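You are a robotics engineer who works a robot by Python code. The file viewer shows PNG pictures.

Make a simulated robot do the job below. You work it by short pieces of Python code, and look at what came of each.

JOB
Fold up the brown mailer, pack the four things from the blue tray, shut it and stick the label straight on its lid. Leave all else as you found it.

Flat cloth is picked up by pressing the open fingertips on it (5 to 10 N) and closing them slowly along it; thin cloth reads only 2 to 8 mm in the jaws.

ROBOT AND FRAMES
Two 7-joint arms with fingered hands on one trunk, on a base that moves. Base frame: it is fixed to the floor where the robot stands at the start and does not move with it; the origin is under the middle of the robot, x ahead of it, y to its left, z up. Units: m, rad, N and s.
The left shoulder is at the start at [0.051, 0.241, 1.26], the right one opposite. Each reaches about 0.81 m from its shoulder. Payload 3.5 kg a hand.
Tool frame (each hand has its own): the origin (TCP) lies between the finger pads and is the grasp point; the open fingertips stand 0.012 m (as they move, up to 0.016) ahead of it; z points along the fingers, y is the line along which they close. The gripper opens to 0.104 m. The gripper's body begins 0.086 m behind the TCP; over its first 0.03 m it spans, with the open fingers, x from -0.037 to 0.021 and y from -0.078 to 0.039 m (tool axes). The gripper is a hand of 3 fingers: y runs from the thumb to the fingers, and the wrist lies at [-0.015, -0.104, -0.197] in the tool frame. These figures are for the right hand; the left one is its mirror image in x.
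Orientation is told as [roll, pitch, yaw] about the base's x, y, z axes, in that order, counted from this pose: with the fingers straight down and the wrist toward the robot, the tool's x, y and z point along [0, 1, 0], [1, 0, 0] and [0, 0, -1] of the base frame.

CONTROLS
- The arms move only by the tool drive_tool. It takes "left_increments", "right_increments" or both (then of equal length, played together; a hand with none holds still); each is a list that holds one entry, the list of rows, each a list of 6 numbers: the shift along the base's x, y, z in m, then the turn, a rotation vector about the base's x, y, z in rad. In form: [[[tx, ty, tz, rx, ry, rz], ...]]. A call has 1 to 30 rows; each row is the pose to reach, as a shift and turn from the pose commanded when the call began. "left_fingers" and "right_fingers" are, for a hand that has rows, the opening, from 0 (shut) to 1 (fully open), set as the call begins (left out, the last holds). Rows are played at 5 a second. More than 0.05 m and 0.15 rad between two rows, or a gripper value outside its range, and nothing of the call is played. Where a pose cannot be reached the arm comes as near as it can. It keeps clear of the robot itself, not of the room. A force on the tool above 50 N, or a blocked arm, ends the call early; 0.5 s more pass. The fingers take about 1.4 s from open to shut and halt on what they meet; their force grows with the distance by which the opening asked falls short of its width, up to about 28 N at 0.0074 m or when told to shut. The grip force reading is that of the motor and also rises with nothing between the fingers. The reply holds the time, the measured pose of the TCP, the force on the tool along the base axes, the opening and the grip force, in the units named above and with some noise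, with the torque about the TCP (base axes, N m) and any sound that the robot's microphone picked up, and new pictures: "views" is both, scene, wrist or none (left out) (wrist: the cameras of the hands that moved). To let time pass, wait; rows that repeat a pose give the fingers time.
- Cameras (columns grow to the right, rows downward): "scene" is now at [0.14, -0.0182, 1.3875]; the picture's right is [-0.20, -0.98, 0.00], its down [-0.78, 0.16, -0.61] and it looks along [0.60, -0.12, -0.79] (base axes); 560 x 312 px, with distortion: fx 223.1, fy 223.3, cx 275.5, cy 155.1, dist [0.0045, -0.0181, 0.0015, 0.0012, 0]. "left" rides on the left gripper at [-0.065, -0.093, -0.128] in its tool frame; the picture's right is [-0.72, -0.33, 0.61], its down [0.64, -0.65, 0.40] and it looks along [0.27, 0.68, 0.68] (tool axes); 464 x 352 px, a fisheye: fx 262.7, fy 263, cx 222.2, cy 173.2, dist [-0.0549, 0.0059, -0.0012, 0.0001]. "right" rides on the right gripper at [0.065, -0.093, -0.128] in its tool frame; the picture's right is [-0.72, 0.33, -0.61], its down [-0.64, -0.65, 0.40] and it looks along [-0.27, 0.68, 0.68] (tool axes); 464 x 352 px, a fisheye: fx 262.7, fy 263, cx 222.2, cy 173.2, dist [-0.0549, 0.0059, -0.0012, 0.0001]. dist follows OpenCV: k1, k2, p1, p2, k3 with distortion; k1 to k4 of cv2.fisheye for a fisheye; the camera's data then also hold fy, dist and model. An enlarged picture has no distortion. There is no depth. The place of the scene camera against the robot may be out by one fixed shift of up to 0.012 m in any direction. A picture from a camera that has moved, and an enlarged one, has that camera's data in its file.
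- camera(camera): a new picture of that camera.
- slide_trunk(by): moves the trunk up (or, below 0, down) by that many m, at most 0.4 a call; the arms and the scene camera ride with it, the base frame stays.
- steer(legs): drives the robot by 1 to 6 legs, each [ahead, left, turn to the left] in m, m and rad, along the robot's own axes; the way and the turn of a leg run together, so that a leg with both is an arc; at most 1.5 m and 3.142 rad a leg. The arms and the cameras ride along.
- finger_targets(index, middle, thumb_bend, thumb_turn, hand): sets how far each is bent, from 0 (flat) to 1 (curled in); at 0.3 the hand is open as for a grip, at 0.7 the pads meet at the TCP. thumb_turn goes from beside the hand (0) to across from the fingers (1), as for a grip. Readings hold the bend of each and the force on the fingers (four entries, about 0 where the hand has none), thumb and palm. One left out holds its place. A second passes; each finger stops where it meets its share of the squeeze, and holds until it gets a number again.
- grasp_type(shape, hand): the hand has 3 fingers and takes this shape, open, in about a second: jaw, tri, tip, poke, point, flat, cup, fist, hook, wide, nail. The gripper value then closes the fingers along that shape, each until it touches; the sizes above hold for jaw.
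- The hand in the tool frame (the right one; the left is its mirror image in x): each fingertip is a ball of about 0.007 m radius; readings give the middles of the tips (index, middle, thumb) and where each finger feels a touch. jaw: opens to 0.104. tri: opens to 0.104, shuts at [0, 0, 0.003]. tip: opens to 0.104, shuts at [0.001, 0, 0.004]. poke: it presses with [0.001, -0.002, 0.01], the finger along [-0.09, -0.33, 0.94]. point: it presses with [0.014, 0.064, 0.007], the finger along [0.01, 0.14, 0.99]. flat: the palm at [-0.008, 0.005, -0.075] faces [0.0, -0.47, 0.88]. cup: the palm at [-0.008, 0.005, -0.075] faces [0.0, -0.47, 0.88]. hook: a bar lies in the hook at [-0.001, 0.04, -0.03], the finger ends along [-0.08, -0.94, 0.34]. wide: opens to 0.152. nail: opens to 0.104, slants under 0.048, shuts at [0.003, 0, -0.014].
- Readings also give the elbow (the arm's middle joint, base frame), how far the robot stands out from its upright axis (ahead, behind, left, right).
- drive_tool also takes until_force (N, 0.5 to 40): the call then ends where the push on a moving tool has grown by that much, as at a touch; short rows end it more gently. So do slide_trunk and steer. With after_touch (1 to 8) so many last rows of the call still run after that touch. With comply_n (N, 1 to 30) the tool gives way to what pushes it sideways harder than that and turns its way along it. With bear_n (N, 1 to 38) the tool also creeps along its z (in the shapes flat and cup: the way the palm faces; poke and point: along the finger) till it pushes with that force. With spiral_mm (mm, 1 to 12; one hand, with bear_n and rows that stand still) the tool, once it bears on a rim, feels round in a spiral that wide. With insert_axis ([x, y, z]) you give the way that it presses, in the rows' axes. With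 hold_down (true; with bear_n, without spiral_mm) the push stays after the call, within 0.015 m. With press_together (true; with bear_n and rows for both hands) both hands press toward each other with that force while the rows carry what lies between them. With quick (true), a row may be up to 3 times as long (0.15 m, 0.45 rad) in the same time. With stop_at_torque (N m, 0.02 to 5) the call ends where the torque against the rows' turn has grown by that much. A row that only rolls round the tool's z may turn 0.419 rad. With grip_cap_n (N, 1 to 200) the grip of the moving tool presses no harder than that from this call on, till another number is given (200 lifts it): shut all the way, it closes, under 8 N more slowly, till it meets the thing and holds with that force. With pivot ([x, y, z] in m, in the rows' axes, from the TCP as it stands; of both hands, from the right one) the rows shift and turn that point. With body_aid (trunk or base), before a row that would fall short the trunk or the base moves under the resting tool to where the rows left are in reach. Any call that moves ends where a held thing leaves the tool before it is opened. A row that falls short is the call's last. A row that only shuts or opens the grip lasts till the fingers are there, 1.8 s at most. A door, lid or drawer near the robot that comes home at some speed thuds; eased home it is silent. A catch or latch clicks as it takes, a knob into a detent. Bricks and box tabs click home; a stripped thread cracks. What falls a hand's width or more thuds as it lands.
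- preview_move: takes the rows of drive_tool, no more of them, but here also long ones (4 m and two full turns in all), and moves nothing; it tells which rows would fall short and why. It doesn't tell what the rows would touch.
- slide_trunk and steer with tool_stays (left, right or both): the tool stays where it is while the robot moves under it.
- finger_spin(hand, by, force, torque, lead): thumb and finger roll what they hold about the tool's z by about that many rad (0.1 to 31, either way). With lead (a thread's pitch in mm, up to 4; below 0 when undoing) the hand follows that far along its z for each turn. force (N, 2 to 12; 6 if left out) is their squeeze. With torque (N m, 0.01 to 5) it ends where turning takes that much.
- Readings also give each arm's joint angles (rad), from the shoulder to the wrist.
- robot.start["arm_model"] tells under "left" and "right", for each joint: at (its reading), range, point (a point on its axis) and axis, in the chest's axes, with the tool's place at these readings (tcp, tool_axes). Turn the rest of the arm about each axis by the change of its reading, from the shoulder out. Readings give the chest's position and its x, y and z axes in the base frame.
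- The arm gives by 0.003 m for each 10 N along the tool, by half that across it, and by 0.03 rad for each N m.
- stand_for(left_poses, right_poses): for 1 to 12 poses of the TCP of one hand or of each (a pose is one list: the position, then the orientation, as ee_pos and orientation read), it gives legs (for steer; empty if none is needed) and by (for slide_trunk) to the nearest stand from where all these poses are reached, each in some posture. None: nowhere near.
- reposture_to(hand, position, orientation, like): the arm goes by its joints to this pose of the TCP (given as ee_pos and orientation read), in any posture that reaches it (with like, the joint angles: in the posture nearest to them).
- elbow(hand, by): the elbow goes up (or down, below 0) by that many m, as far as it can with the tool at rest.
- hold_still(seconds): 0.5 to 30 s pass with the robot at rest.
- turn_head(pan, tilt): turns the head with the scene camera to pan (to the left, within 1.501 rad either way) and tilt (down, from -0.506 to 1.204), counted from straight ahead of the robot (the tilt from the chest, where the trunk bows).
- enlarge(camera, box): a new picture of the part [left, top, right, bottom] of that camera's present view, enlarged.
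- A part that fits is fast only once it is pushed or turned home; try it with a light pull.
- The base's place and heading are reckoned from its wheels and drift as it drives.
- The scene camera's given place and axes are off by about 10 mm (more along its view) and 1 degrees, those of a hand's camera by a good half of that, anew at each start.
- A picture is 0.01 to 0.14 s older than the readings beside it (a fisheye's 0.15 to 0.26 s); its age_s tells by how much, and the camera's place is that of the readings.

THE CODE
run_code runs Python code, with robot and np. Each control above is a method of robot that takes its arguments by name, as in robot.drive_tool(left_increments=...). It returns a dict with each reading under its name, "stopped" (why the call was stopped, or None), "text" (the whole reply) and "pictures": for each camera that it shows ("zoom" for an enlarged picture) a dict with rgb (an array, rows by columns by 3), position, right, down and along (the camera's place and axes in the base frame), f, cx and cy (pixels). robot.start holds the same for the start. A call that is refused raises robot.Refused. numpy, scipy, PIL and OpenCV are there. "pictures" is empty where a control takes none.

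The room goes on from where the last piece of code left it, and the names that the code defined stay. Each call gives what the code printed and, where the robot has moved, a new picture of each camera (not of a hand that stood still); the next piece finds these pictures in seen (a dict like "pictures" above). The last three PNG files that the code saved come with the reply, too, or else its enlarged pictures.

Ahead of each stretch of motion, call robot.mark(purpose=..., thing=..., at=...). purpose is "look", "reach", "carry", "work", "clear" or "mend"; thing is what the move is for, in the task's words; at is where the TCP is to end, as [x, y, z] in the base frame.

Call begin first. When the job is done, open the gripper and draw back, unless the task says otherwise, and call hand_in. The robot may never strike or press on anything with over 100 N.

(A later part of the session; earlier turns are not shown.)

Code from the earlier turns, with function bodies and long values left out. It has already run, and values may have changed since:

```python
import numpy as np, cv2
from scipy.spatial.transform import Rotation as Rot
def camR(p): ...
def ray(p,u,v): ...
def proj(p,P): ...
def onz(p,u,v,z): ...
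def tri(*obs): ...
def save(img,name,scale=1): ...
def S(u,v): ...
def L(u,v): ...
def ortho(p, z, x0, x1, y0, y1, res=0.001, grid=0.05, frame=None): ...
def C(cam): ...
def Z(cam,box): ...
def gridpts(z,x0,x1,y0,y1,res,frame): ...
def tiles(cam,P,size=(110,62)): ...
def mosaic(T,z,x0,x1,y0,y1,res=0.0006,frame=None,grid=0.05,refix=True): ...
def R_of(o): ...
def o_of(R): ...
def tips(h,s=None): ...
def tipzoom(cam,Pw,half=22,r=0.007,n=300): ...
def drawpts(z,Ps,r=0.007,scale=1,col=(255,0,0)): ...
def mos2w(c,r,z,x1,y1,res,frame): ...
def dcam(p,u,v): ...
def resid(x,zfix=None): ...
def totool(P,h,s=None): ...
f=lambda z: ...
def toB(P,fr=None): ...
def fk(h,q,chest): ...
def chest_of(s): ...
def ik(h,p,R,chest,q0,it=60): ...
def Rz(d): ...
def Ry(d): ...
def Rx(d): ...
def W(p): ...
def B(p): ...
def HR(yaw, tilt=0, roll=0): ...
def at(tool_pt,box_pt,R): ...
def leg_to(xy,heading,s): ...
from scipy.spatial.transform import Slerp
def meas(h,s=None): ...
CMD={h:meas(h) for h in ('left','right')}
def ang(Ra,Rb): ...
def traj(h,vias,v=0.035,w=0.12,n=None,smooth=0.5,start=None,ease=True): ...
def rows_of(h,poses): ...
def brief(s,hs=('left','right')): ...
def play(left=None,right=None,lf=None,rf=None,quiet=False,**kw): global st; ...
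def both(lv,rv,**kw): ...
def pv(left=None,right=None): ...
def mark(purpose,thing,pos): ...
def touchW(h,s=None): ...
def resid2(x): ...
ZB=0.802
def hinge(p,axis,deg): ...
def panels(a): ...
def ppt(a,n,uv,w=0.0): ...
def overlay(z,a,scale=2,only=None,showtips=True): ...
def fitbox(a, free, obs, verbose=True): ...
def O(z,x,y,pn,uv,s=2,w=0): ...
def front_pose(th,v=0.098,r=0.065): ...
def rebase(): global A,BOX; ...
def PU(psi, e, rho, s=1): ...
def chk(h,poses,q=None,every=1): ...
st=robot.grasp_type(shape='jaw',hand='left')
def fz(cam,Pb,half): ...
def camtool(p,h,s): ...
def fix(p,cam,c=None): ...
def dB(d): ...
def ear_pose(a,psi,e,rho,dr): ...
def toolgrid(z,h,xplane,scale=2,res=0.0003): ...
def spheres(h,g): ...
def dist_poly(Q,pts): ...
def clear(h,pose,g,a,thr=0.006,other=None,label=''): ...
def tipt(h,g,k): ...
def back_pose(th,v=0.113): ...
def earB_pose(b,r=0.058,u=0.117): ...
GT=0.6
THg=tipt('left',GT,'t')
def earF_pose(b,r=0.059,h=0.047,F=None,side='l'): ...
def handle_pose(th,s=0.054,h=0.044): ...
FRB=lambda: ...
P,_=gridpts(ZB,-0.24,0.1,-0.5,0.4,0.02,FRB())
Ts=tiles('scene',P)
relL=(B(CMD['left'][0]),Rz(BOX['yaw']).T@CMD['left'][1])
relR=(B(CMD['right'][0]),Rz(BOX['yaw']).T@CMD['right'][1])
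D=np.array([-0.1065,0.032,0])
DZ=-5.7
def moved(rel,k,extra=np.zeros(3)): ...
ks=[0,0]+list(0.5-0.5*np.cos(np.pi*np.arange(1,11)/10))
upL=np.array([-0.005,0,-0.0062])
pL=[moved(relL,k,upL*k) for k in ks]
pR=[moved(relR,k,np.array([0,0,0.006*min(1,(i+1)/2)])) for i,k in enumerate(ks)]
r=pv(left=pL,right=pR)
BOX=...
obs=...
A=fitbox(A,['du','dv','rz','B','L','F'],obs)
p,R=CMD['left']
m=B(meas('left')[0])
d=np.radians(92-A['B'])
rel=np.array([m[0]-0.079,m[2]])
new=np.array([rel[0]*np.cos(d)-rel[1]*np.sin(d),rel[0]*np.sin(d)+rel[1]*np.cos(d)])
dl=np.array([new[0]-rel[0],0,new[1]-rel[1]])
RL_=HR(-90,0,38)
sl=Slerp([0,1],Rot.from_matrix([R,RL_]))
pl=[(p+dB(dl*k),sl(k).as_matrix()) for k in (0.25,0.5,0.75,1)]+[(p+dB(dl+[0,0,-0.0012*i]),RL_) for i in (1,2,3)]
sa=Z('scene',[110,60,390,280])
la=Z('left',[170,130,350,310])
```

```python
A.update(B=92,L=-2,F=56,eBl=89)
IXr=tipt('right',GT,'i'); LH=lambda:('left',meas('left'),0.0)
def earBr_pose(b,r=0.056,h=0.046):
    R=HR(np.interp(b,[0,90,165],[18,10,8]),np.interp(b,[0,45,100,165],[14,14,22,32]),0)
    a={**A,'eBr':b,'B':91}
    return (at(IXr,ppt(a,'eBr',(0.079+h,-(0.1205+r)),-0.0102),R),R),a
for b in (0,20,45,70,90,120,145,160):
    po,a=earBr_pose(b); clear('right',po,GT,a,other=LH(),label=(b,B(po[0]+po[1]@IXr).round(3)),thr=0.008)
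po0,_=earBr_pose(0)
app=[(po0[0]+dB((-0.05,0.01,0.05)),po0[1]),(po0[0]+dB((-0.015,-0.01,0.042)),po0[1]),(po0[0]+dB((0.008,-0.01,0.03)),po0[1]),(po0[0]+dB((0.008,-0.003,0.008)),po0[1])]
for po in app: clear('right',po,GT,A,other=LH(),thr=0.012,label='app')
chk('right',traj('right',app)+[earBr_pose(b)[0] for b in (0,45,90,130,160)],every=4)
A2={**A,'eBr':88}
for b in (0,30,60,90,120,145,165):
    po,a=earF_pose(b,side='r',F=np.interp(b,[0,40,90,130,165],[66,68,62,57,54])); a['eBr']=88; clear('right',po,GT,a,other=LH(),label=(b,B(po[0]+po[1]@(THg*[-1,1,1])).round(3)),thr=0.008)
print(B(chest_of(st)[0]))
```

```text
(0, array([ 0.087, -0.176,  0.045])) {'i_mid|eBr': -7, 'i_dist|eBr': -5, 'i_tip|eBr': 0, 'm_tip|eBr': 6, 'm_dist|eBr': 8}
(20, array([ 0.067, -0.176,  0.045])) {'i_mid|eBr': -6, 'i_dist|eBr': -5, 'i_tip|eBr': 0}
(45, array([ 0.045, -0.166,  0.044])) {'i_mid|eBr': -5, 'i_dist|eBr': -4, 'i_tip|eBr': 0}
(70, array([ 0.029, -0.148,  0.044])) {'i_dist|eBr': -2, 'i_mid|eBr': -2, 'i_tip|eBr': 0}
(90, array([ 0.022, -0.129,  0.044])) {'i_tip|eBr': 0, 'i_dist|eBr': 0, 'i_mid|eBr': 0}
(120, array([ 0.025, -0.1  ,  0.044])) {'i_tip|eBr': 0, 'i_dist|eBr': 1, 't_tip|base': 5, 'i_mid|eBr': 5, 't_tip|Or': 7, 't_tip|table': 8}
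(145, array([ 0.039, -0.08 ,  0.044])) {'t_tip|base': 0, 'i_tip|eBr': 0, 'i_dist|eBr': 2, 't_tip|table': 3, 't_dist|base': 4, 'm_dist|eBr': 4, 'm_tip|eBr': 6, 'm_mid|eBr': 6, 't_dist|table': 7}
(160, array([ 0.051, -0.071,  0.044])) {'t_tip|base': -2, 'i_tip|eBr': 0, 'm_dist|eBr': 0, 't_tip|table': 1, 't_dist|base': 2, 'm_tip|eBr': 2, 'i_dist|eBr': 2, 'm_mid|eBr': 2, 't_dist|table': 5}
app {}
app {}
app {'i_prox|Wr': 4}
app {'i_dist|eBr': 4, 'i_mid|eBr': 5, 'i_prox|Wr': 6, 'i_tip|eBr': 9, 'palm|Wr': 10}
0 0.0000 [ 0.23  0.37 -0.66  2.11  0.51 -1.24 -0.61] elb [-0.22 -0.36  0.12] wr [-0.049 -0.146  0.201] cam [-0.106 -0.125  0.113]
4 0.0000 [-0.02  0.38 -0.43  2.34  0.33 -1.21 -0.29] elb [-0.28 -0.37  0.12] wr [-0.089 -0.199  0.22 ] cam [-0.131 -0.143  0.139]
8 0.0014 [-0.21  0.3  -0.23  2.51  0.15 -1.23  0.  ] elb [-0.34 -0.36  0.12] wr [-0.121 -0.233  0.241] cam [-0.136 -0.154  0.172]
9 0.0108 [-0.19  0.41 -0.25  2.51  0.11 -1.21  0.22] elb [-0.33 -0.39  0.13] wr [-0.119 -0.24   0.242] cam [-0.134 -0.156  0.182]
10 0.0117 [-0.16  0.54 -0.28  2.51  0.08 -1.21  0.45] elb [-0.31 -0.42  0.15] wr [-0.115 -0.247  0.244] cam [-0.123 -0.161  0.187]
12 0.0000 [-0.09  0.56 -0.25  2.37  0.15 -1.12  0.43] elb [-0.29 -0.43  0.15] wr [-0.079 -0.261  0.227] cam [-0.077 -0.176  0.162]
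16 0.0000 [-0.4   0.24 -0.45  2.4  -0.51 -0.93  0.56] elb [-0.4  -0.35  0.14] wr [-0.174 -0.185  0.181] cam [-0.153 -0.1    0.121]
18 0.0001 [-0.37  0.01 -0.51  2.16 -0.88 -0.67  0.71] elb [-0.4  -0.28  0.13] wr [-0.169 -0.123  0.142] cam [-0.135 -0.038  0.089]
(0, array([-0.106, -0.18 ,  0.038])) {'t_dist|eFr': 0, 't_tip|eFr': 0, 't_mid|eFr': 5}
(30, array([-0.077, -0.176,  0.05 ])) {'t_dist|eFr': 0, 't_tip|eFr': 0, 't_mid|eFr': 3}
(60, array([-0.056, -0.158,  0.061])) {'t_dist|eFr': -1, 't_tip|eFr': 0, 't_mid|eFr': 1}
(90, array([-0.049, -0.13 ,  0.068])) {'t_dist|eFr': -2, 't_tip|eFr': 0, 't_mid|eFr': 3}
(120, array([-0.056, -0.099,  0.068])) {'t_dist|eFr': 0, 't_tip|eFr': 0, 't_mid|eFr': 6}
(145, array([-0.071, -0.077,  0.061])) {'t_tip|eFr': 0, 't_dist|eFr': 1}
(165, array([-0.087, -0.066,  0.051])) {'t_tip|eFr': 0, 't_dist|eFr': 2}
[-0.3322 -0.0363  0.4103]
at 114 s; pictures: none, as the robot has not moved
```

```python
p,R=CMD['left']
play(left=[(p+dB((0,0,-0.0015)),R),(p+dB((0,0,-0.003)),R)],right=[(CMD['right'][0]+dB((0,0,0.006)),CMD['right'][1]),(CMD['right'][0]+dB((0,0,0.014)),CMD['right'][1])])
mark('reach','brown mailer right back ear',W((0.05,-0.18,0.05)))
st=robot.slide_trunk(by=0.12,tool_stays='left'); CMD['right']=meas('right'); brief(st); print(st['chest position'],st['chest axes'],st['head pan, tilt'])
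sa=Z('scene',[120,70,400,290]); save(overlay(sa,A),'a.png')
```

```text
t 117.4 stopped: None
  left tcpB [0.0197 0.1197 0.0389] err [ 0.0011 -0.0016  0.0062] 0.017 F [-2.6  0.5 13.8] w 0.0 g 28.1 ff [19.2, 10.0, 0.0, 0.1, 29.8, 0.1]
     tipsB [[0.0181, 0.1153, 0.0323], [0.0307, 0.1147, 0.0447], [0.021, 0.1263, 0.0372]]
  right tcpB [-0.0023 -0.0371  0.0139] err [-0.0029 -0.0038 -0.0058] 0.018 F [0.3 0.  0. ] w 0.0971 g 0.0 ff [0.0, 0.1, 0.0, 0.0, 0.0, 0.0]
     tipsB [[-0.0043, 0.0219, 0.0104], [0.0122, 0.0222, 0.0145], [-0.0044, -0.0961, 0.0113]]
   | left_touch: [[-0.0059, 0.0006, 0.0038], [0.0115, 0.0015, 0.0027], [0.0006, -0.0018, 0.0016]]
   | left joints allow a turn about the tool's z of: [3.84, -1.92]
   | right joints allow a turn about the tool's z of: [0.873, -4.014]
t 119.9 stopped: None
  left tcpB [0.0199 0.1196 0.0389] err [ 0.0013 -0.0017  0.0062] 0.015 F [-1.4 -0.3 14.7] w 0.0 g 28.3 ff [19.5, 9.5, 0.0, 0.1, 29.8, 0.0]
     tipsB [[0.0183, 0.1153, 0.0323], [0.0309, 0.1147, 0.0447], [0.0219, 0.1261, 0.0374]]
  right tcpB [-0.0021 -0.0369  0.1323] err [0. 0. 0.] 0.000 F [-0.7 -0.5  0.2] w 0.097 g 0.0 ff [0.0, 0.1, 0.0, 0.0, 0.0, 0.1]
     tipsB [[-0.0041, 0.0222, 0.1286], [0.0124, 0.0225, 0.1327], [-0.0043, -0.0958, 0.1299]]
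   | left_touch: [[-0.0057, -0.0007, 0.0032], [0.0116, 0.0009, 0.0022], [0.0009, -0.003, 0.0025]]
[0.2656, -0.2026, 1.3313] [[0.909, 0.4139, -0.0481], [-0.4144, 0.9101, 0.0001], [0.0438, 0.0198, 0.9988]] [-0.201, 0.915]
at 120 s; pictures: scene, right, a.png
```

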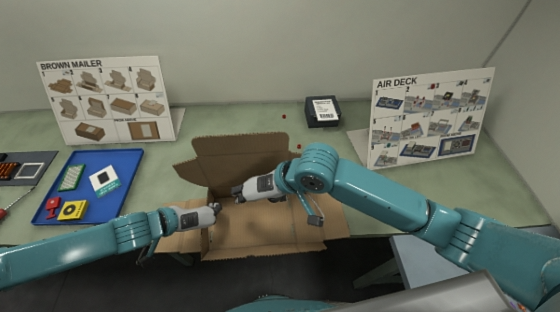

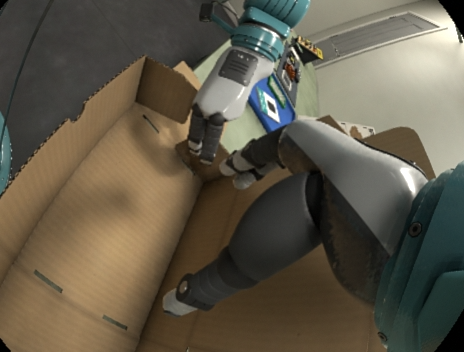

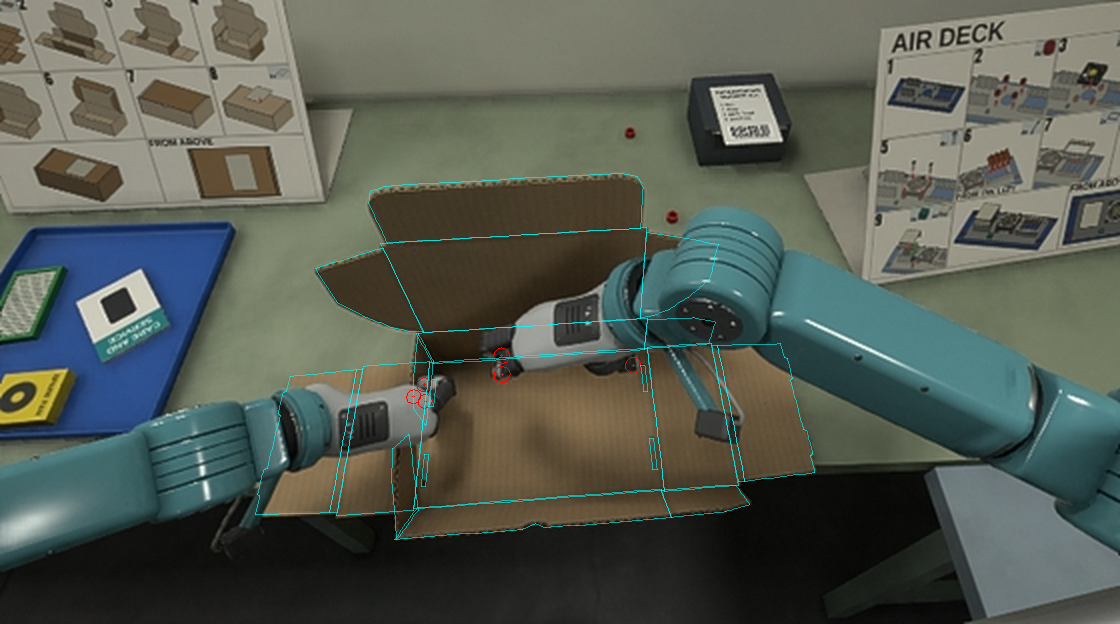

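```python
G4=0.4; IXr=tipt('right',G4,'i')
def earBr_pose(b,r=0.057,h=0.048):
    R=HR(np.interp(b,[0,90,165],[18,12,8]),np.interp(b,[0,45,100,165],[12,13,20,30]),0)
    a={**A,'eBr':b,'B':91}
    return (at(IXr,ppt(a,'eBr',(0.079+h,-(0.1205+r)),-0.0102),R),R),a
po0,_=earBr_pose(0)
sl=Slerp([0,1],Rot.from_matrix([CMD['right'][1],po0[1]]))
app=[(po0[0]+dB((-0.06,0.03,0.07)),sl(0.75).as_matrix()),(po0[0]+dB((-0.02,-0.010,0.045)),po0[1]),(po0[0]+dB((0.010,-0.012,0.036)),po0[1]),(po0[0]+dB((0.012,-0.004,0.008)),po0[1])]
pa=traj('right',app,v=[0.035,0.03,0.018,0.014],w=0.14,smooth=0.4)
for po in pa[1::2]: clear('right',po,G4,A,other=LH(),thr=0.006,label='app')
arc=[earBr_pose(b)[0] for b in (0,15,30,45,60,75,90,105,120,135,150,162)]
for b in (140,162): clear('right',earBr_pose(b)[0],G4,earBr_pose(b)[1],other=LH(),label=b)
pb=traj('right',arc,v=0.016,smooth=0.3,start=app[-1]); chk('right',pa+pb,every=6); print(len(pa),len(pb))
r=pv(right=pa+pb) if len(pa+pb)<=30 else pv(right=pa)
if 'every row' in r['text']:
    play(right=pa,rf=G4)
    ra=Z('right',[120,60,380,320]); save(overlay(ra,A),'b.png')
```

```text
app {}
app {}
app {}
app {}
app {'i_prox|Wr': 4}
app {'i_prox|Wr': 0, 'palm|Wr': 2}
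app {'palm|Wr': -4, 'i_prox|Wr': -3}
140 {'i_tip|eBr': 0, 'i_dist|eBr': 1, 'm_dist|eBr': 4, 'm_mid|eBr': 4, 'i_mid|eBr': 6}
162 {'m_dist|eBr': -2, 'm_mid|eBr': -2, 'i_tip|eBr': 0, 'm_tip|eBr': 2, 'i_dist|eBr': 2}
0 0.0000 [ 0.38  0.52 -0.85  2.04  0.63 -1.09 -0.43] elb [-0.19 -0.39  0.28] wr [-0.05  -0.153  0.321] cam [-0.108 -0.131  0.234]
6 0.0000 [-0.14  0.57 -0.44  2.2   0.2  -0.92  0.17] elb [-0.31 -0.43  0.27] wr [-0.109 -0.239  0.289] cam [-0.134 -0.166  0.216]
12 0.0000 [-0.08  0.41 -0.32  1.87  0.11 -0.78  0.31] elb [-0.3  -0.39  0.25] wr [-0.057 -0.256  0.23 ] cam [-0.057 -0.172  0.165]
18 0.0000 [-0.3   0.26 -0.29  1.96 -0.15 -0.7   0.37] elb [-0.37 -0.35  0.24] wr [-0.126 -0.227  0.209] cam [-0.119 -0.142  0.145]
24 0.0000 [-0.4  -0.2  -0.21  1.77 -0.7  -0.29  0.46] elb [-0.42 -0.22  0.25] wr [-0.165 -0.137  0.168] cam [-0.138 -0.051  0.111]
26 0.0000 [-0.36 -0.33 -0.12  1.67 -0.82 -0.15  0.47] elb [-0.41 -0.19  0.26] wr [-0.156 -0.12   0.156] cam [-0.124 -0.034  0.101]
14 13
PREVIEW 27 rows: every row is in reach
right fingertips at the last pose, as now bent (base frame): [[0.692, -0.097, 0.865], [0.7, -0.112, 0.864], [0.601, -0.146, 0.808]]
t 125.2 stopped: None
  left tcpB [0.02   0.1195 0.0389] err [ 0.0014 -0.0018  0.0062] 0.015 F [-1.8  0.6 13.9] w 0.0 g 27.8 ff [20.2, 8.5, 0.1, 0.0, 28.9, 0.1]
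     tipsB [[0.0181, 0.1157, 0.0326], [0.0316, 0.1142, 0.0435], [0.0208, 0.1263, 0.0378]]
  right tcpB [ 0.0755 -0.1949  0.053 ] err [0.0004 0.0006 0.0007] 0.009 F [-0.7 -0.5 -0.3] w 0.0422 g 0.0 ff [0.0, 0.0, 0.0, 0.0, 0.1, 0.8]
     tipsB [[0.0996, -0.1805, 0.055], [0.1053, -0.197, 0.0541], [0.0493, -0.2024, 0.0441]]
   | left_touch: [[-0.0046, 0.0003, 0.0038], [0.0116, -0.0006, 0.0034], [0.0005, -0.003, 0.0023]]
   | right joints allow a turn about the tool's z of: [0.524, -4.538]
at 125 s; pictures: scene, right, b.png
```

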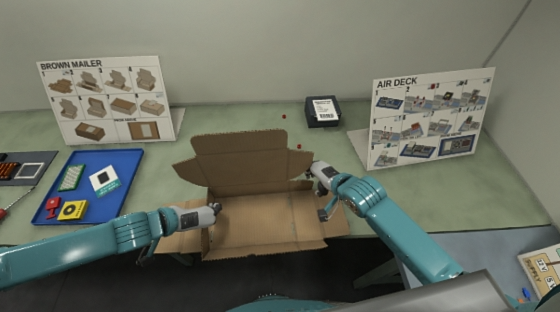

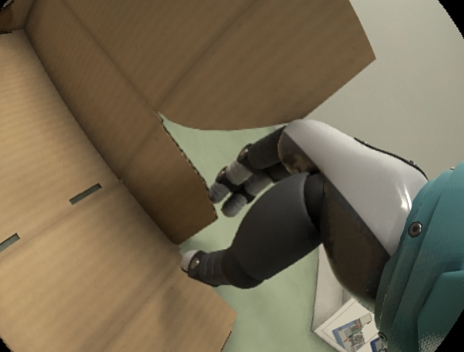

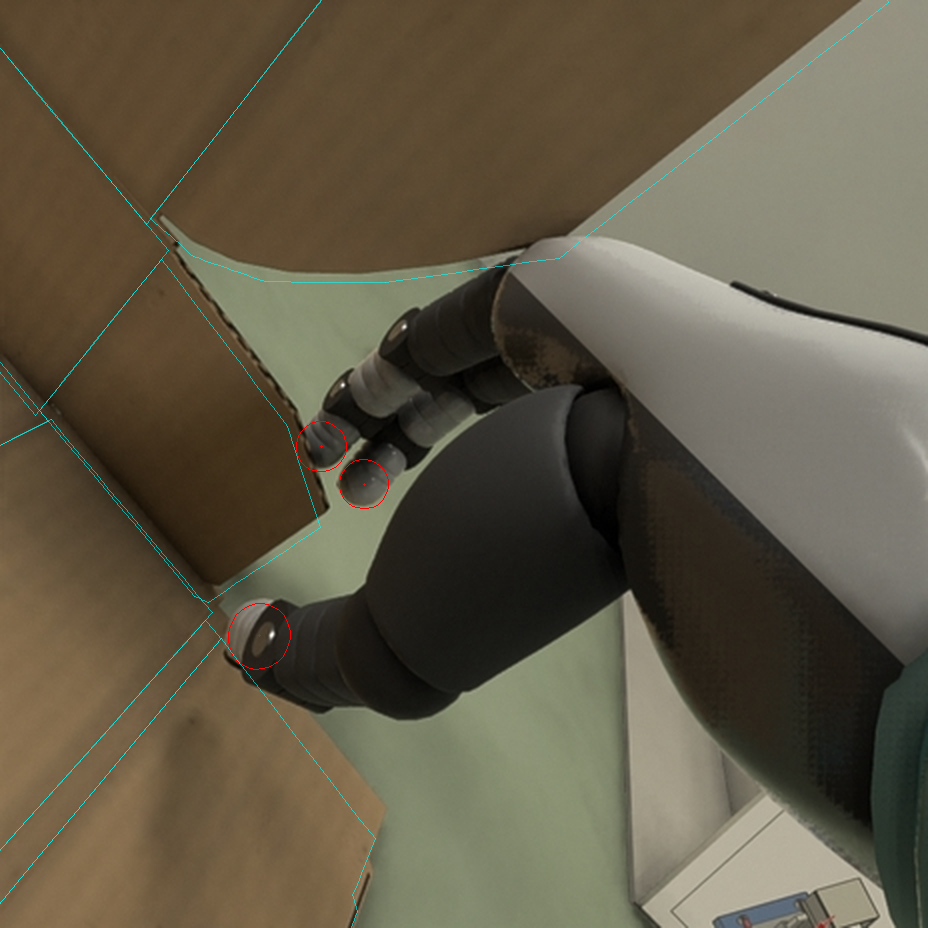

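```python
arc=[(earBr_pose(b)[0][0]+dB((0.003,0,0)),earBr_pose(b)[0][1]) for b in (0,15,30,45,60,75,90,105,120,135,150,163)]
mark('work','brown mailer right back ear',arc[-1][0])
play(right=traj('right',arc,v=0.016,smooth=0.3))
ra=Z('right',[60,60,340,340]); save(overlay(ra,{**A,'eBr':162}),'b.png')
sa=Z('scene',[190,160,350,270]); save(overlay(sa,{**A,'eBr':162}),'a.png')
```

```text
t 128.9 stopped: None
  left tcpB [0.0209 0.1187 0.0393] err [ 0.0023 -0.0026  0.0066] 0.011 F [-1.2 -0.6 13.3] w 0.0 g 28.3 ff [21.6, 7.7, 0.1, 0.0, 28.7, 0.0]
     tipsB [[0.019, 0.1147, 0.0322], [0.0325, 0.1134, 0.0438], [0.0224, 0.1273, 0.0382]]
  right tcpB [ 0.0323 -0.078   0.0374] err [ 0.0004 -0.0001  0.0018] 0.004 F [-1.7  0.6 -0.2] w 0.0423 g 0.0 ff [0.1, 1.4, 0.0, 0.1, 0.1, 0.0]
     tipsB [[0.0567, -0.0682, 0.0475], [0.06, -0.0858, 0.0476], [0.0092, -0.0804, 0.0208]]
   | left_touch: [[-0.006, -0.0001, 0.0052], [0.0112, -0.0001, 0.0025], [-0.0001, -0.0032, 0.0019]]
   | right_touch: [-, [-0.0106, 0.0493, -0.0032], -]
   | right joints allow a turn about the tool's z of: [0.0, -2.094]
at 129 s; pictures: scene, right, b.png, a.png
```

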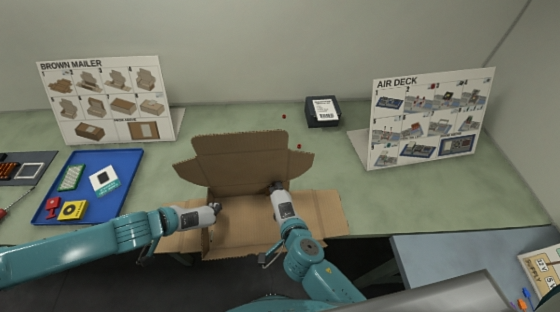

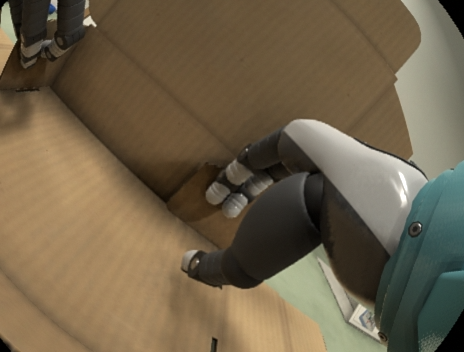

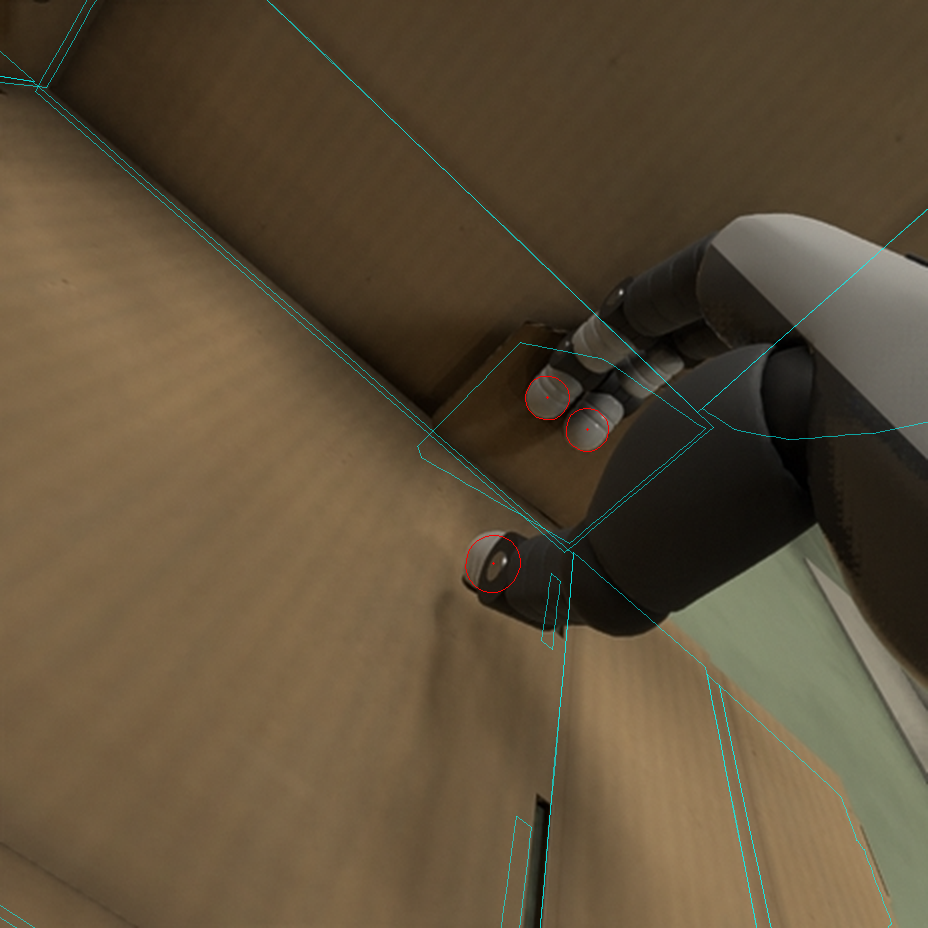

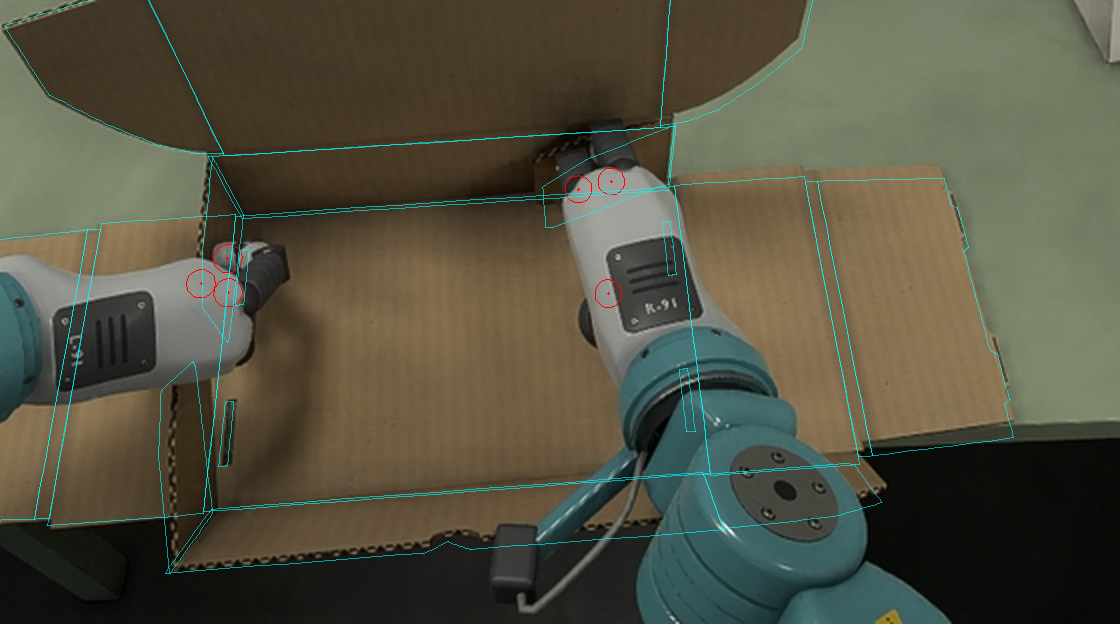

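```python
A.update(eBr=95,rz=1.0,du=0.002)
p,R=CMD['right']; Rf=HR(15,0,-8); print((Rf@np.array([1,0,0]))[2])
tgt=W((0.025,-0.225,0.022)); sl=Slerp([0,1],Rot.from_matrix([R,Rf]))
vs=[(p+dB((-0.012,-0.002,0.035)),sl(0.15).as_matrix()),(p+dB((-0.018,-0.01,0.066)),sl(0.4).as_matrix()),(W((0.012,-0.17,0.10)),sl(0.8).as_matrix()),(W((0.022,-0.22,0.07)),Rf),(tgt,Rf)]
pl=traj('right',vs,v=0.028,smooth=0.5)
for po in pl[2::2]: clear('right',po,G4,A,other=LH(),thr=0.005)
r=pv(right=pl)
if 'every row' in r['text']:
    mark('reach','brown mailer right side flap',W((0.025,-0.225,0.011))); play(right=pl,quiet=True)
    play(right=[(tgt+dB((0,0,-0.002*i)),Rf) for i in range(1,9)],until_force=5)
    sa=Z('scene',[190,160,370,270]); save(overlay(sa,A),'a.png')
```

```text
-0.13917310096006547
 {}
 {}
 {}
 {}
 {}
PREVIEW 11 rows: every row is in reach
right fingertips at the last pose, as now bent (base frame): [[0.708, -0.247, 0.82], [0.717, -0.261, 0.822], [0.663, -0.282, 0.821]]
t 134.0 stopped: stopped in row 7 (right hand): the force on the tool changed by as much as was asked; the commanded pose now lies on the row's line, as far along as the tool got
  left tcpB [0.0226 0.118  0.0428] err [ 0.004  -0.0033  0.0101] 0.017 F [-0.   0.6  3.4] w 0.0 g 27.6 ff [20.2, 6.6, 0.0, 0.0, 27.4, 0.0]
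     tipsB [[0.0199, 0.115, 0.0356], [0.0341, 0.1126, 0.0474], [0.024, 0.1258, 0.0409]]
  right tcpB [ 0.0251 -0.2243  0.0138] err [0.0001 0.0007 0.0078] 0.001 F [-0.6 -1.1  0.2] w 0.0429 g 0.1 ff [0.8, 0.0, 0.0, 0.0, 0.1, 0.1]
     tipsB [[0.0499, -0.2118, 0.0092], [0.0553, -0.2287, 0.0114], [-0.0024, -0.2313, 0.0107]]
   | left_touch: [[-0.006, 0.0001, 0.004], [0.0123, -0.0001, 0.0028], [-0.0004, -0.0028, 0.0021]]
   | right_touch: [[0.0104, 0.0299, 0.0118], -, -]
   | right joints allow a turn about the tool's z of: [0.873, -4.014]
   | stopped in row 7 (right hand): the force on the tool changed by as much as was asked; the commanded pose now lies on the row's line, as far along as the tool got
at 134 s; pictures: scene, right, a.png
```

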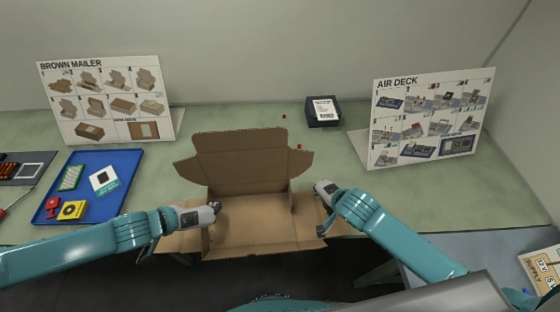

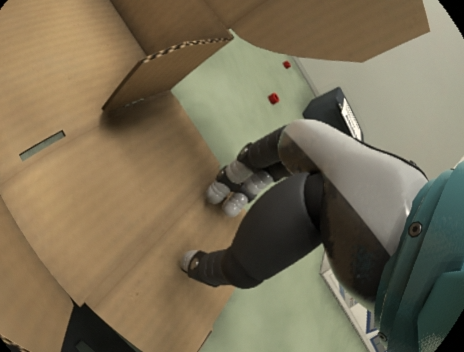

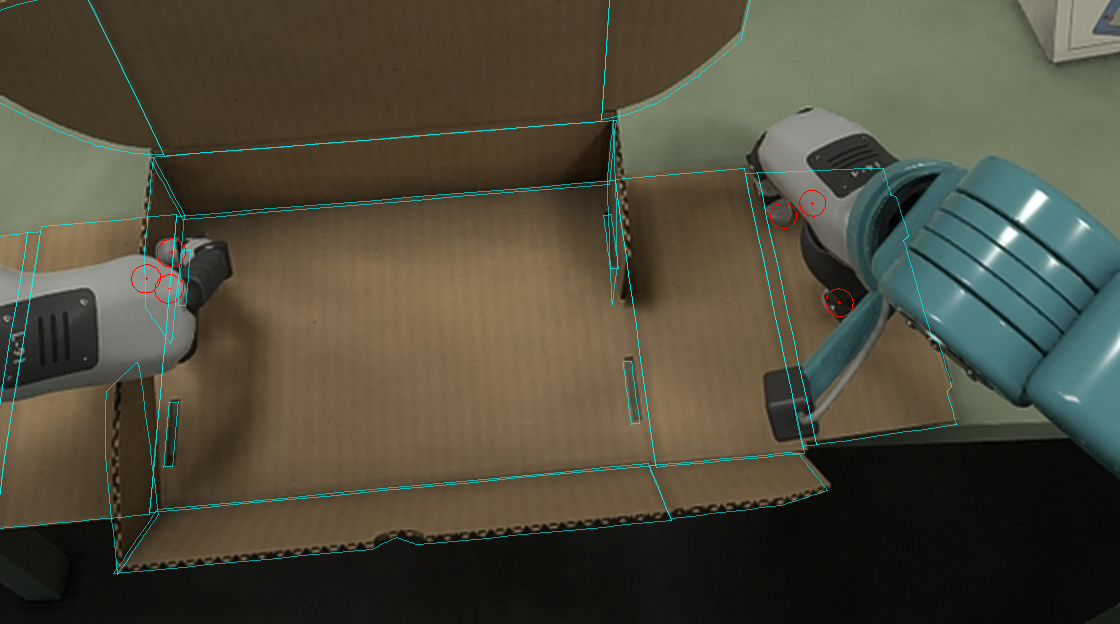

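```python
def sync(h):
    p,R=meas(h); F=np.array(st[h+'_contact_force']); z=R[:,2]; Fz=(F@z)*z
    CMD[h]=(p-((Fz*0.0003+(F-Fz)*0.00015) if np.linalg.norm(F)>1.5 else 0),CMD[h][1] if ang(R,CMD[h][1])<0.03 else R)
sync('left')
piv=B(meas('left')[0])*[1,1,0]; p,R=CMD['right']; pb=B(p)+[0,0,-0.0022]
def about(deg): return W(piv+Rz(deg)@(pb-piv)),Rz(deg)@R
pR=[about(0),about(0)]+[about(-5.2*k) for k in (0.08,0.25,0.5,0.75,0.92,1)]
mark('carry','brown mailer right side flap over the table edge',pR[-1][0])
play(right=pR)
pl_,Rl_=CMD['left']
sa=Z('scene',[190,160,370,270]); A1=dict(A); A1.update(rz=-4.2,du=0.002-0.120*np.radians(5.2),dv=0.002); save(overlay(sa,A1),'a.png')
```

```text
t 136.1 stopped: None
  left tcpB [0.0226 0.1177 0.0428] err [-0.0002 -0.0001  0.0008] 0.018 F [1.6 1.  2.9] w 0.0 g 28.5 ff [20.1, 6.6, 0.0, 0.0, 27.5, 0.0]
     tipsB [[0.02, 0.1148, 0.0356], [0.0342, 0.1124, 0.0474], [0.024, 0.1256, 0.0409]]
  right tcpB [-0.0033 -0.2222  0.014 ] err [0.0026 0.0009 0.0024] 0.010 F [ 1.9 -1.   5.4] w 0.0421 g 0.1 ff [5.3, 0.0, 0.0, 0.0, 0.0, 0.0]
     tipsB [[0.0225, -0.2122, 0.0089], [0.0263, -0.2292, 0.0118], [-0.0314, -0.2267, 0.0107]]
   | left_touch: [[-0.006, -0.0004, 0.0037], [0.0116, 0.0001, 0.0034], [-0.0003, -0.0031, 0.0028]]
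   | right_touch: [[0.0087, 0.0272, 0.012], -, -]
   | right joints allow a turn about the tool's z of: [0.698, -4.538]
at 136 s; pictures: scene, right, a.png
```

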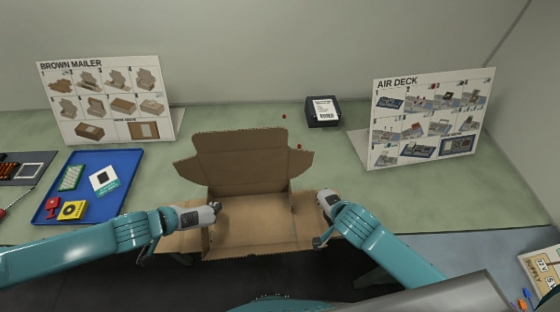

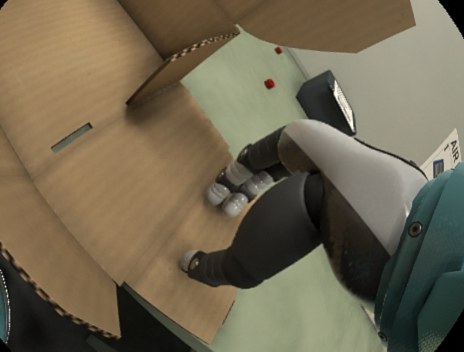

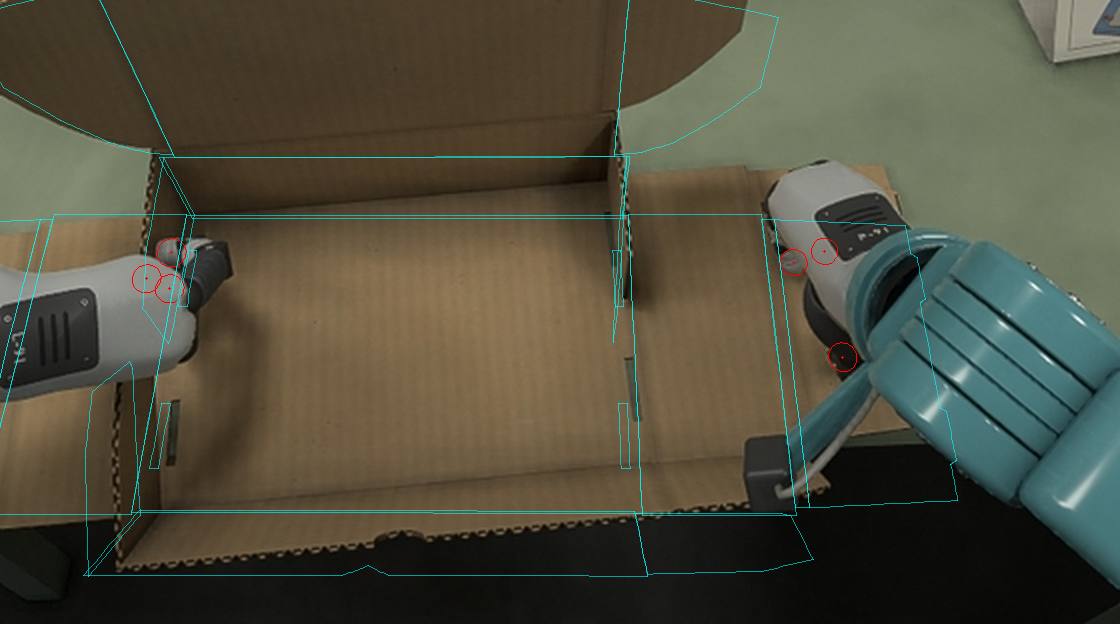

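```python
Rf=HR(10,1.5,-15); p,R=CMD['right']; pb=np.array([0.012,-0.222,0.011]); R=Rf
mark('mend','brown mailer right side flap over the table edge',W(piv+Rz(-5.2)@(pb-piv)))
up=[(W((0.002,-0.222,0.019)),Slerp([0,1],Rot.from_matrix([CMD['right'][1],Rf]))(0.5).as_matrix()),(W((0.009,-0.222,0.021)),Rf),(W((0.012,-0.222,0.019)),Rf),(W((0.012,-0.222,0.015)),Rf),about(0)]
play(right=up,rf=1.0)
if st['right_contact_force'][2]<5: pb[2]-=0.0015
play(right=[about(0)]+[about(-5.4*k) for k in (0.08,0.25,0.5,0.75,0.92,1)])
sa=Z('scene',[190,160,370,270]); save(overlay(sa,A1),'a.png')
```

```text
t 137.3 stopped: None
  left tcpB [0.0228 0.1178 0.043 ] err [ 0.     -0.0001  0.001 ] 0.018 F [0.2 1.4 3.1] w 0.0 g 27.5 ff [19.7, 6.5, 0.0, 0.2, 27.0, 0.0]
     tipsB [[0.0202, 0.1148, 0.0358], [0.033, 0.1135, 0.0473], [0.0249, 0.1255, 0.0398]]
  right tcpB [ 0.0134 -0.2218  0.0119] err [0.0014 0.0002 0.0009] 0.009 F [-0.4 -0.1  1.2] w 0.1031 g 0.1 ff [0.2, 0.0, 0.1, 0.1, 0.6, 0.1]
     tipsB [[0.0698, -0.2063, 0.008], [0.0742, -0.2222, 0.0119], [-0.0446, -0.2337, 0.0087]]
   | left_touch: [[-0.0048, -0.0001, 0.0034], [0.0102, -0.0004, 0.0034], [-0.0001, -0.0035, 0.003]]
   | right_touch: [-, -, [0.002, -0.0602, 0.0092]]
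   | right joints allow a turn about the tool's z of: [0.698, -4.189]
t 139.2 stopped: None
  left tcpB [0.0215 0.117  0.0416] err [-0.0013 -0.0008 -0.0004] 0.018 F [-0.7  0.   4.7] w 0.0 g 27.9 ff [19.1, 8.2, 0.0, 0.0, 26.9, 0.0]
     tipsB [[0.0189, 0.1141, 0.0344], [0.0304, 0.1121, 0.0453], [0.0236, 0.1248, 0.0384]]
  right tcpB [-0.0192 -0.2196  0.0099] err [ 0.0008 -0.0001  0.0004] 0.005 F [ 1.4 -1.6  4.2] w 0.1017 g 0.1 ff [0.1, 0.0, 0.0, 0.0, 4.2, 0.0]
     tipsB [[0.04, -0.2097, 0.0081], [0.0413, -0.2256, 0.0103], [-0.0776, -0.2266, 0.0066]]
   | left_touch: [[-0.0068, -0.0012, 0.004], [0.0103, -0.0005, 0.0032], [0.0002, -0.003, 0.0027]]
   | right_touch: [-, -, [0.0009, -0.0604, 0.0078]]
   | right joints allow a turn about the tool's z of: [0.698, -4.712]
at 139 s; pictures: scene, right, a.png
```

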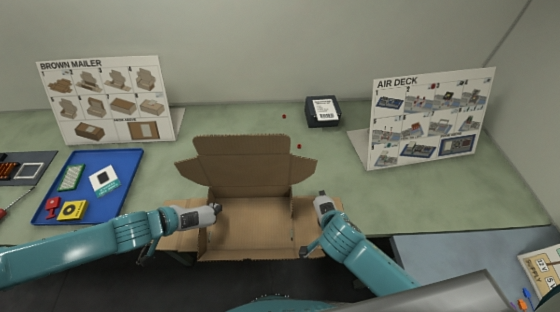

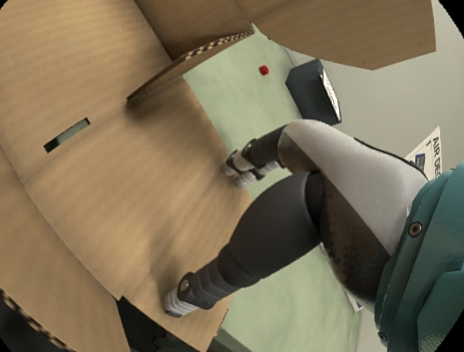

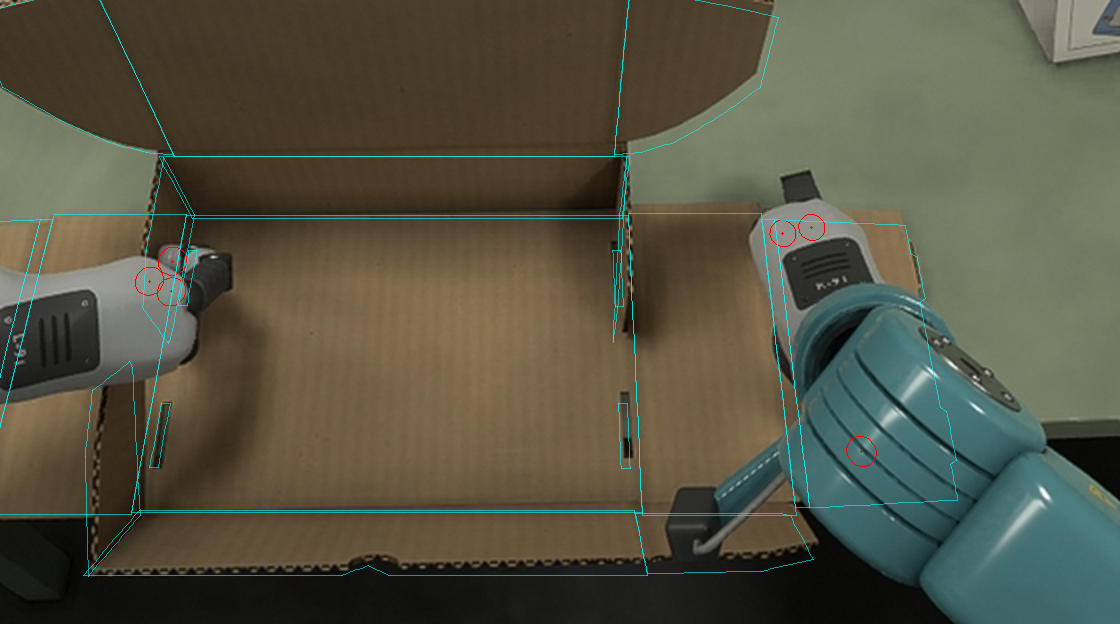

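```python
print(A); print(BOX)
zs=C('scene'); save(zs['rgb'],'s.png',2)
```

```text
{'F': 56, 'du': 0.002, 'dv': 0, 'dz': 0, 'rx': 0, 'ry': 0, 'rz': 1.0, 'B': 92, 'Ol': 0, 'eBl': 89, 'eFl': 86, 'L': -2, 'eBr': 95}
{'o': array([ 0.5972, -0.0588,  0.802 ]), 'yaw': 17.194170954655494}
at 139 s; pictures: s.png
```

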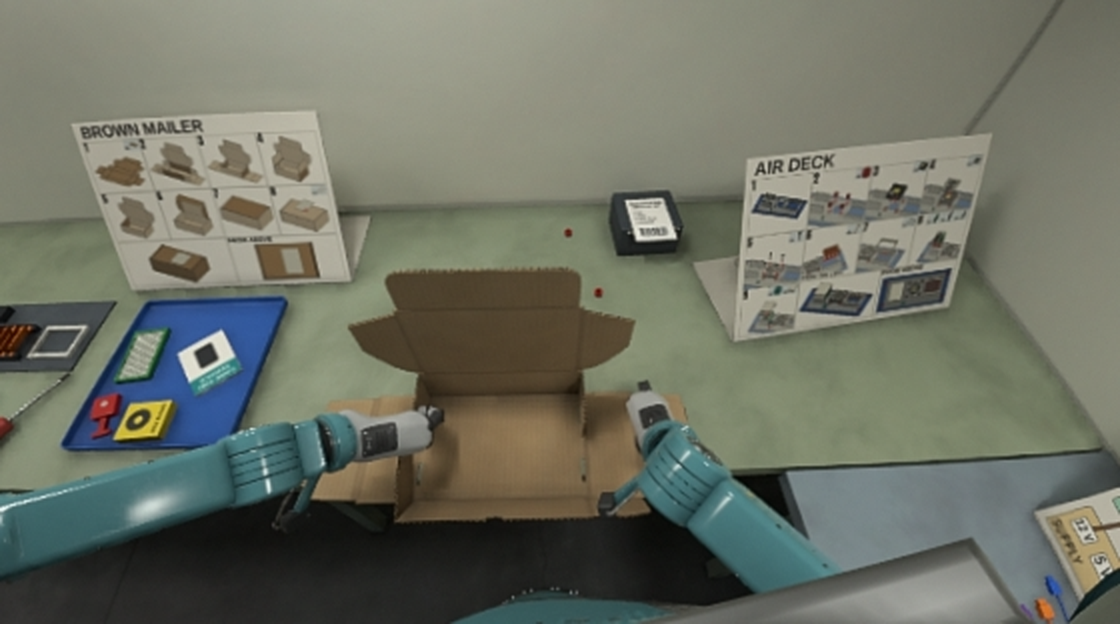

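```python
A1={**A,'rz':-3.3,'du':-0.006,'dv':0.001,'eBr':88}
z1=Z('scene',[145,120,365,275]); print(z1['rgb'].shape)
save(z1['rgb'],'a.png',2); save(overlay(z1,A1),'b.png',1)
```

```text
(312, 560, 3)
at 139 s; pictures: a.png, b.png
```

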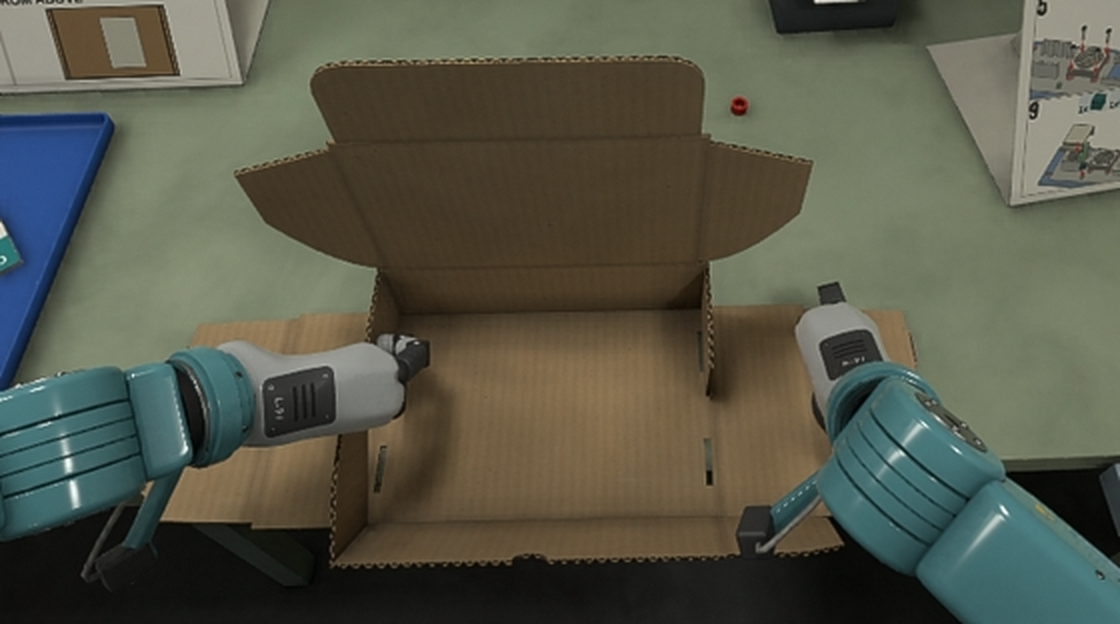

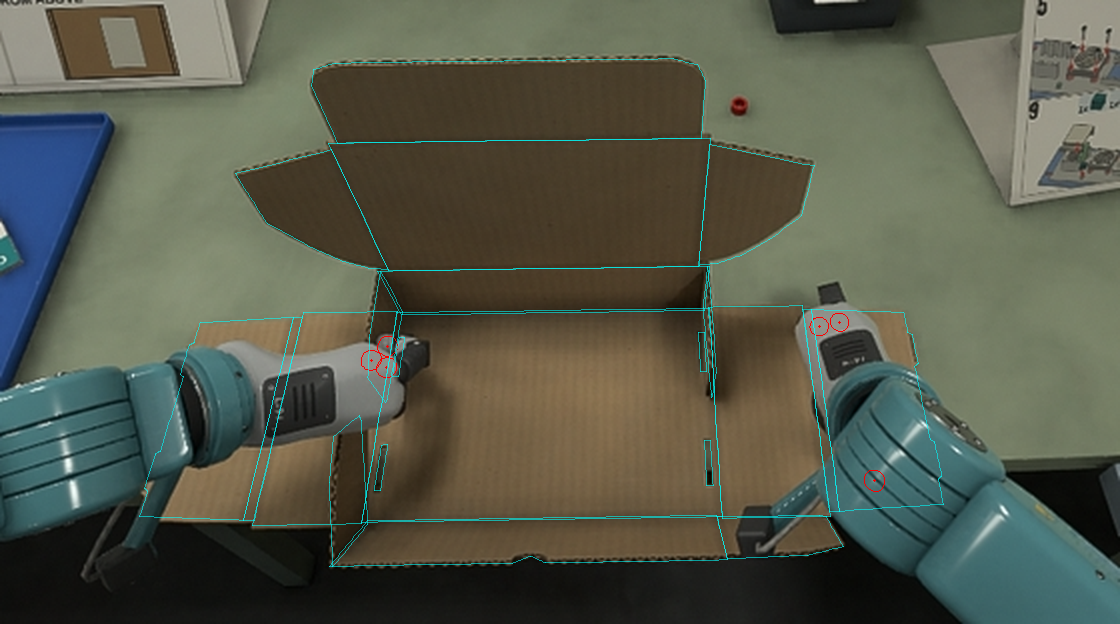

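```python
obs=[O(z1,160,520,'Il',(-.073,.278)),O(z1,199,324,'Il',(.073,.278)),O(z1,302,315,'Ol',(.080,.1985)),O(z1,252,528,'Ol',(-.080,.1985)),O(z1,801,304,'Or',(.080,-.1985)),O(z1,904,311,'Ir',(.073,-.278)),
O(z1,378,492,'base',(-.058,.1168)),O(z1,384,446,'base',(-.026,.1168)),O(z1,707,438,'base',(-.026,-.1168)),O(z1,709,485,'base',(-.058,-.1168)),O(z1,701,331,'base',(.058,-.1168)),O(z1,703,371,'base',(.026,-.1168))][1:]
A2=fitbox(A1,['rz','du','dv'],obs)
A=dict(A2); rebase(); print(BOX,A)
for h in ('left','right'):
    p,R=meas(h); print(h,B(p).round(4),B(CMD[h][0]).round(4),dB(st[h+'_contact_force']) if 0 else st[h+'_contact_force'],B(tips(h)).round(4))
# table edge
for px in [(1000,470),(1110,468),(20,392)]:
    pass
zs=C('scene')
for px in [(700,473),(780,469),(900,465),(1100,457),(20,490),(100,488)]:
    print(px,B(onz(zs,px[0]/2,px[1]/2,0.799)).round(3))
zl=C('left'); zr=C('right')
save(overlay(zl,A),'a.png',1); save(overlay(zr,A),'b.png',1)
zp=Z('scene',[30,50,185,150]); save(zp['rgb'],'c.png',2)
```

```text
{'rz': -2.9566, 'du': -0.006, 'dv': 0.0012} res mm [0.4 0.5 0.6 0.4 1.2 0.5 0.3 0.8 0.9 0.8 0.1]
{'o': array([ 0.5911, -0.0595,  0.802 ]), 'yaw': 14.237570954655494} {'F': 56, 'du': 0, 'dv': 0, 'dz': 0, 'rx': 0, 'ry': 0, 'rz': 0, 'B': 92, 'Ol': 0, 'eBl': 89, 'eFl': 86, 'L': -2, 'eBr': 88}
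left [0.0215 0.1171 0.0416] [0.0228 0.118  0.042 ] [-0.7, -0.2, 4.7] [[0.019  0.114  0.0344]
 [0.0306 0.1126 0.0453]
 [0.0232 0.1249 0.0384]]
right [-0.0018 -0.2212  0.0099] [-0.0025 -0.2211  0.0095] [1.8, -1.1, 4.2] [[ 0.0568 -0.2082  0.0081]
 [ 0.059  -0.2241  0.0103]
 [-0.0598 -0.2312  0.0066]]
(700, 473) [-0.049 -0.284 -0.003]
(780, 469) [-0.046 -0.4   -0.003]
(900, 465) [-0.044 -0.576 -0.003]
(1100, 457) [-0.048 -0.901 -0.003]
(20, 490) [-0.063  0.71  -0.003]
(100, 488) [-0.057  0.58  -0.003]
at 139 s; pictures: a.png, b.png, c.png
```

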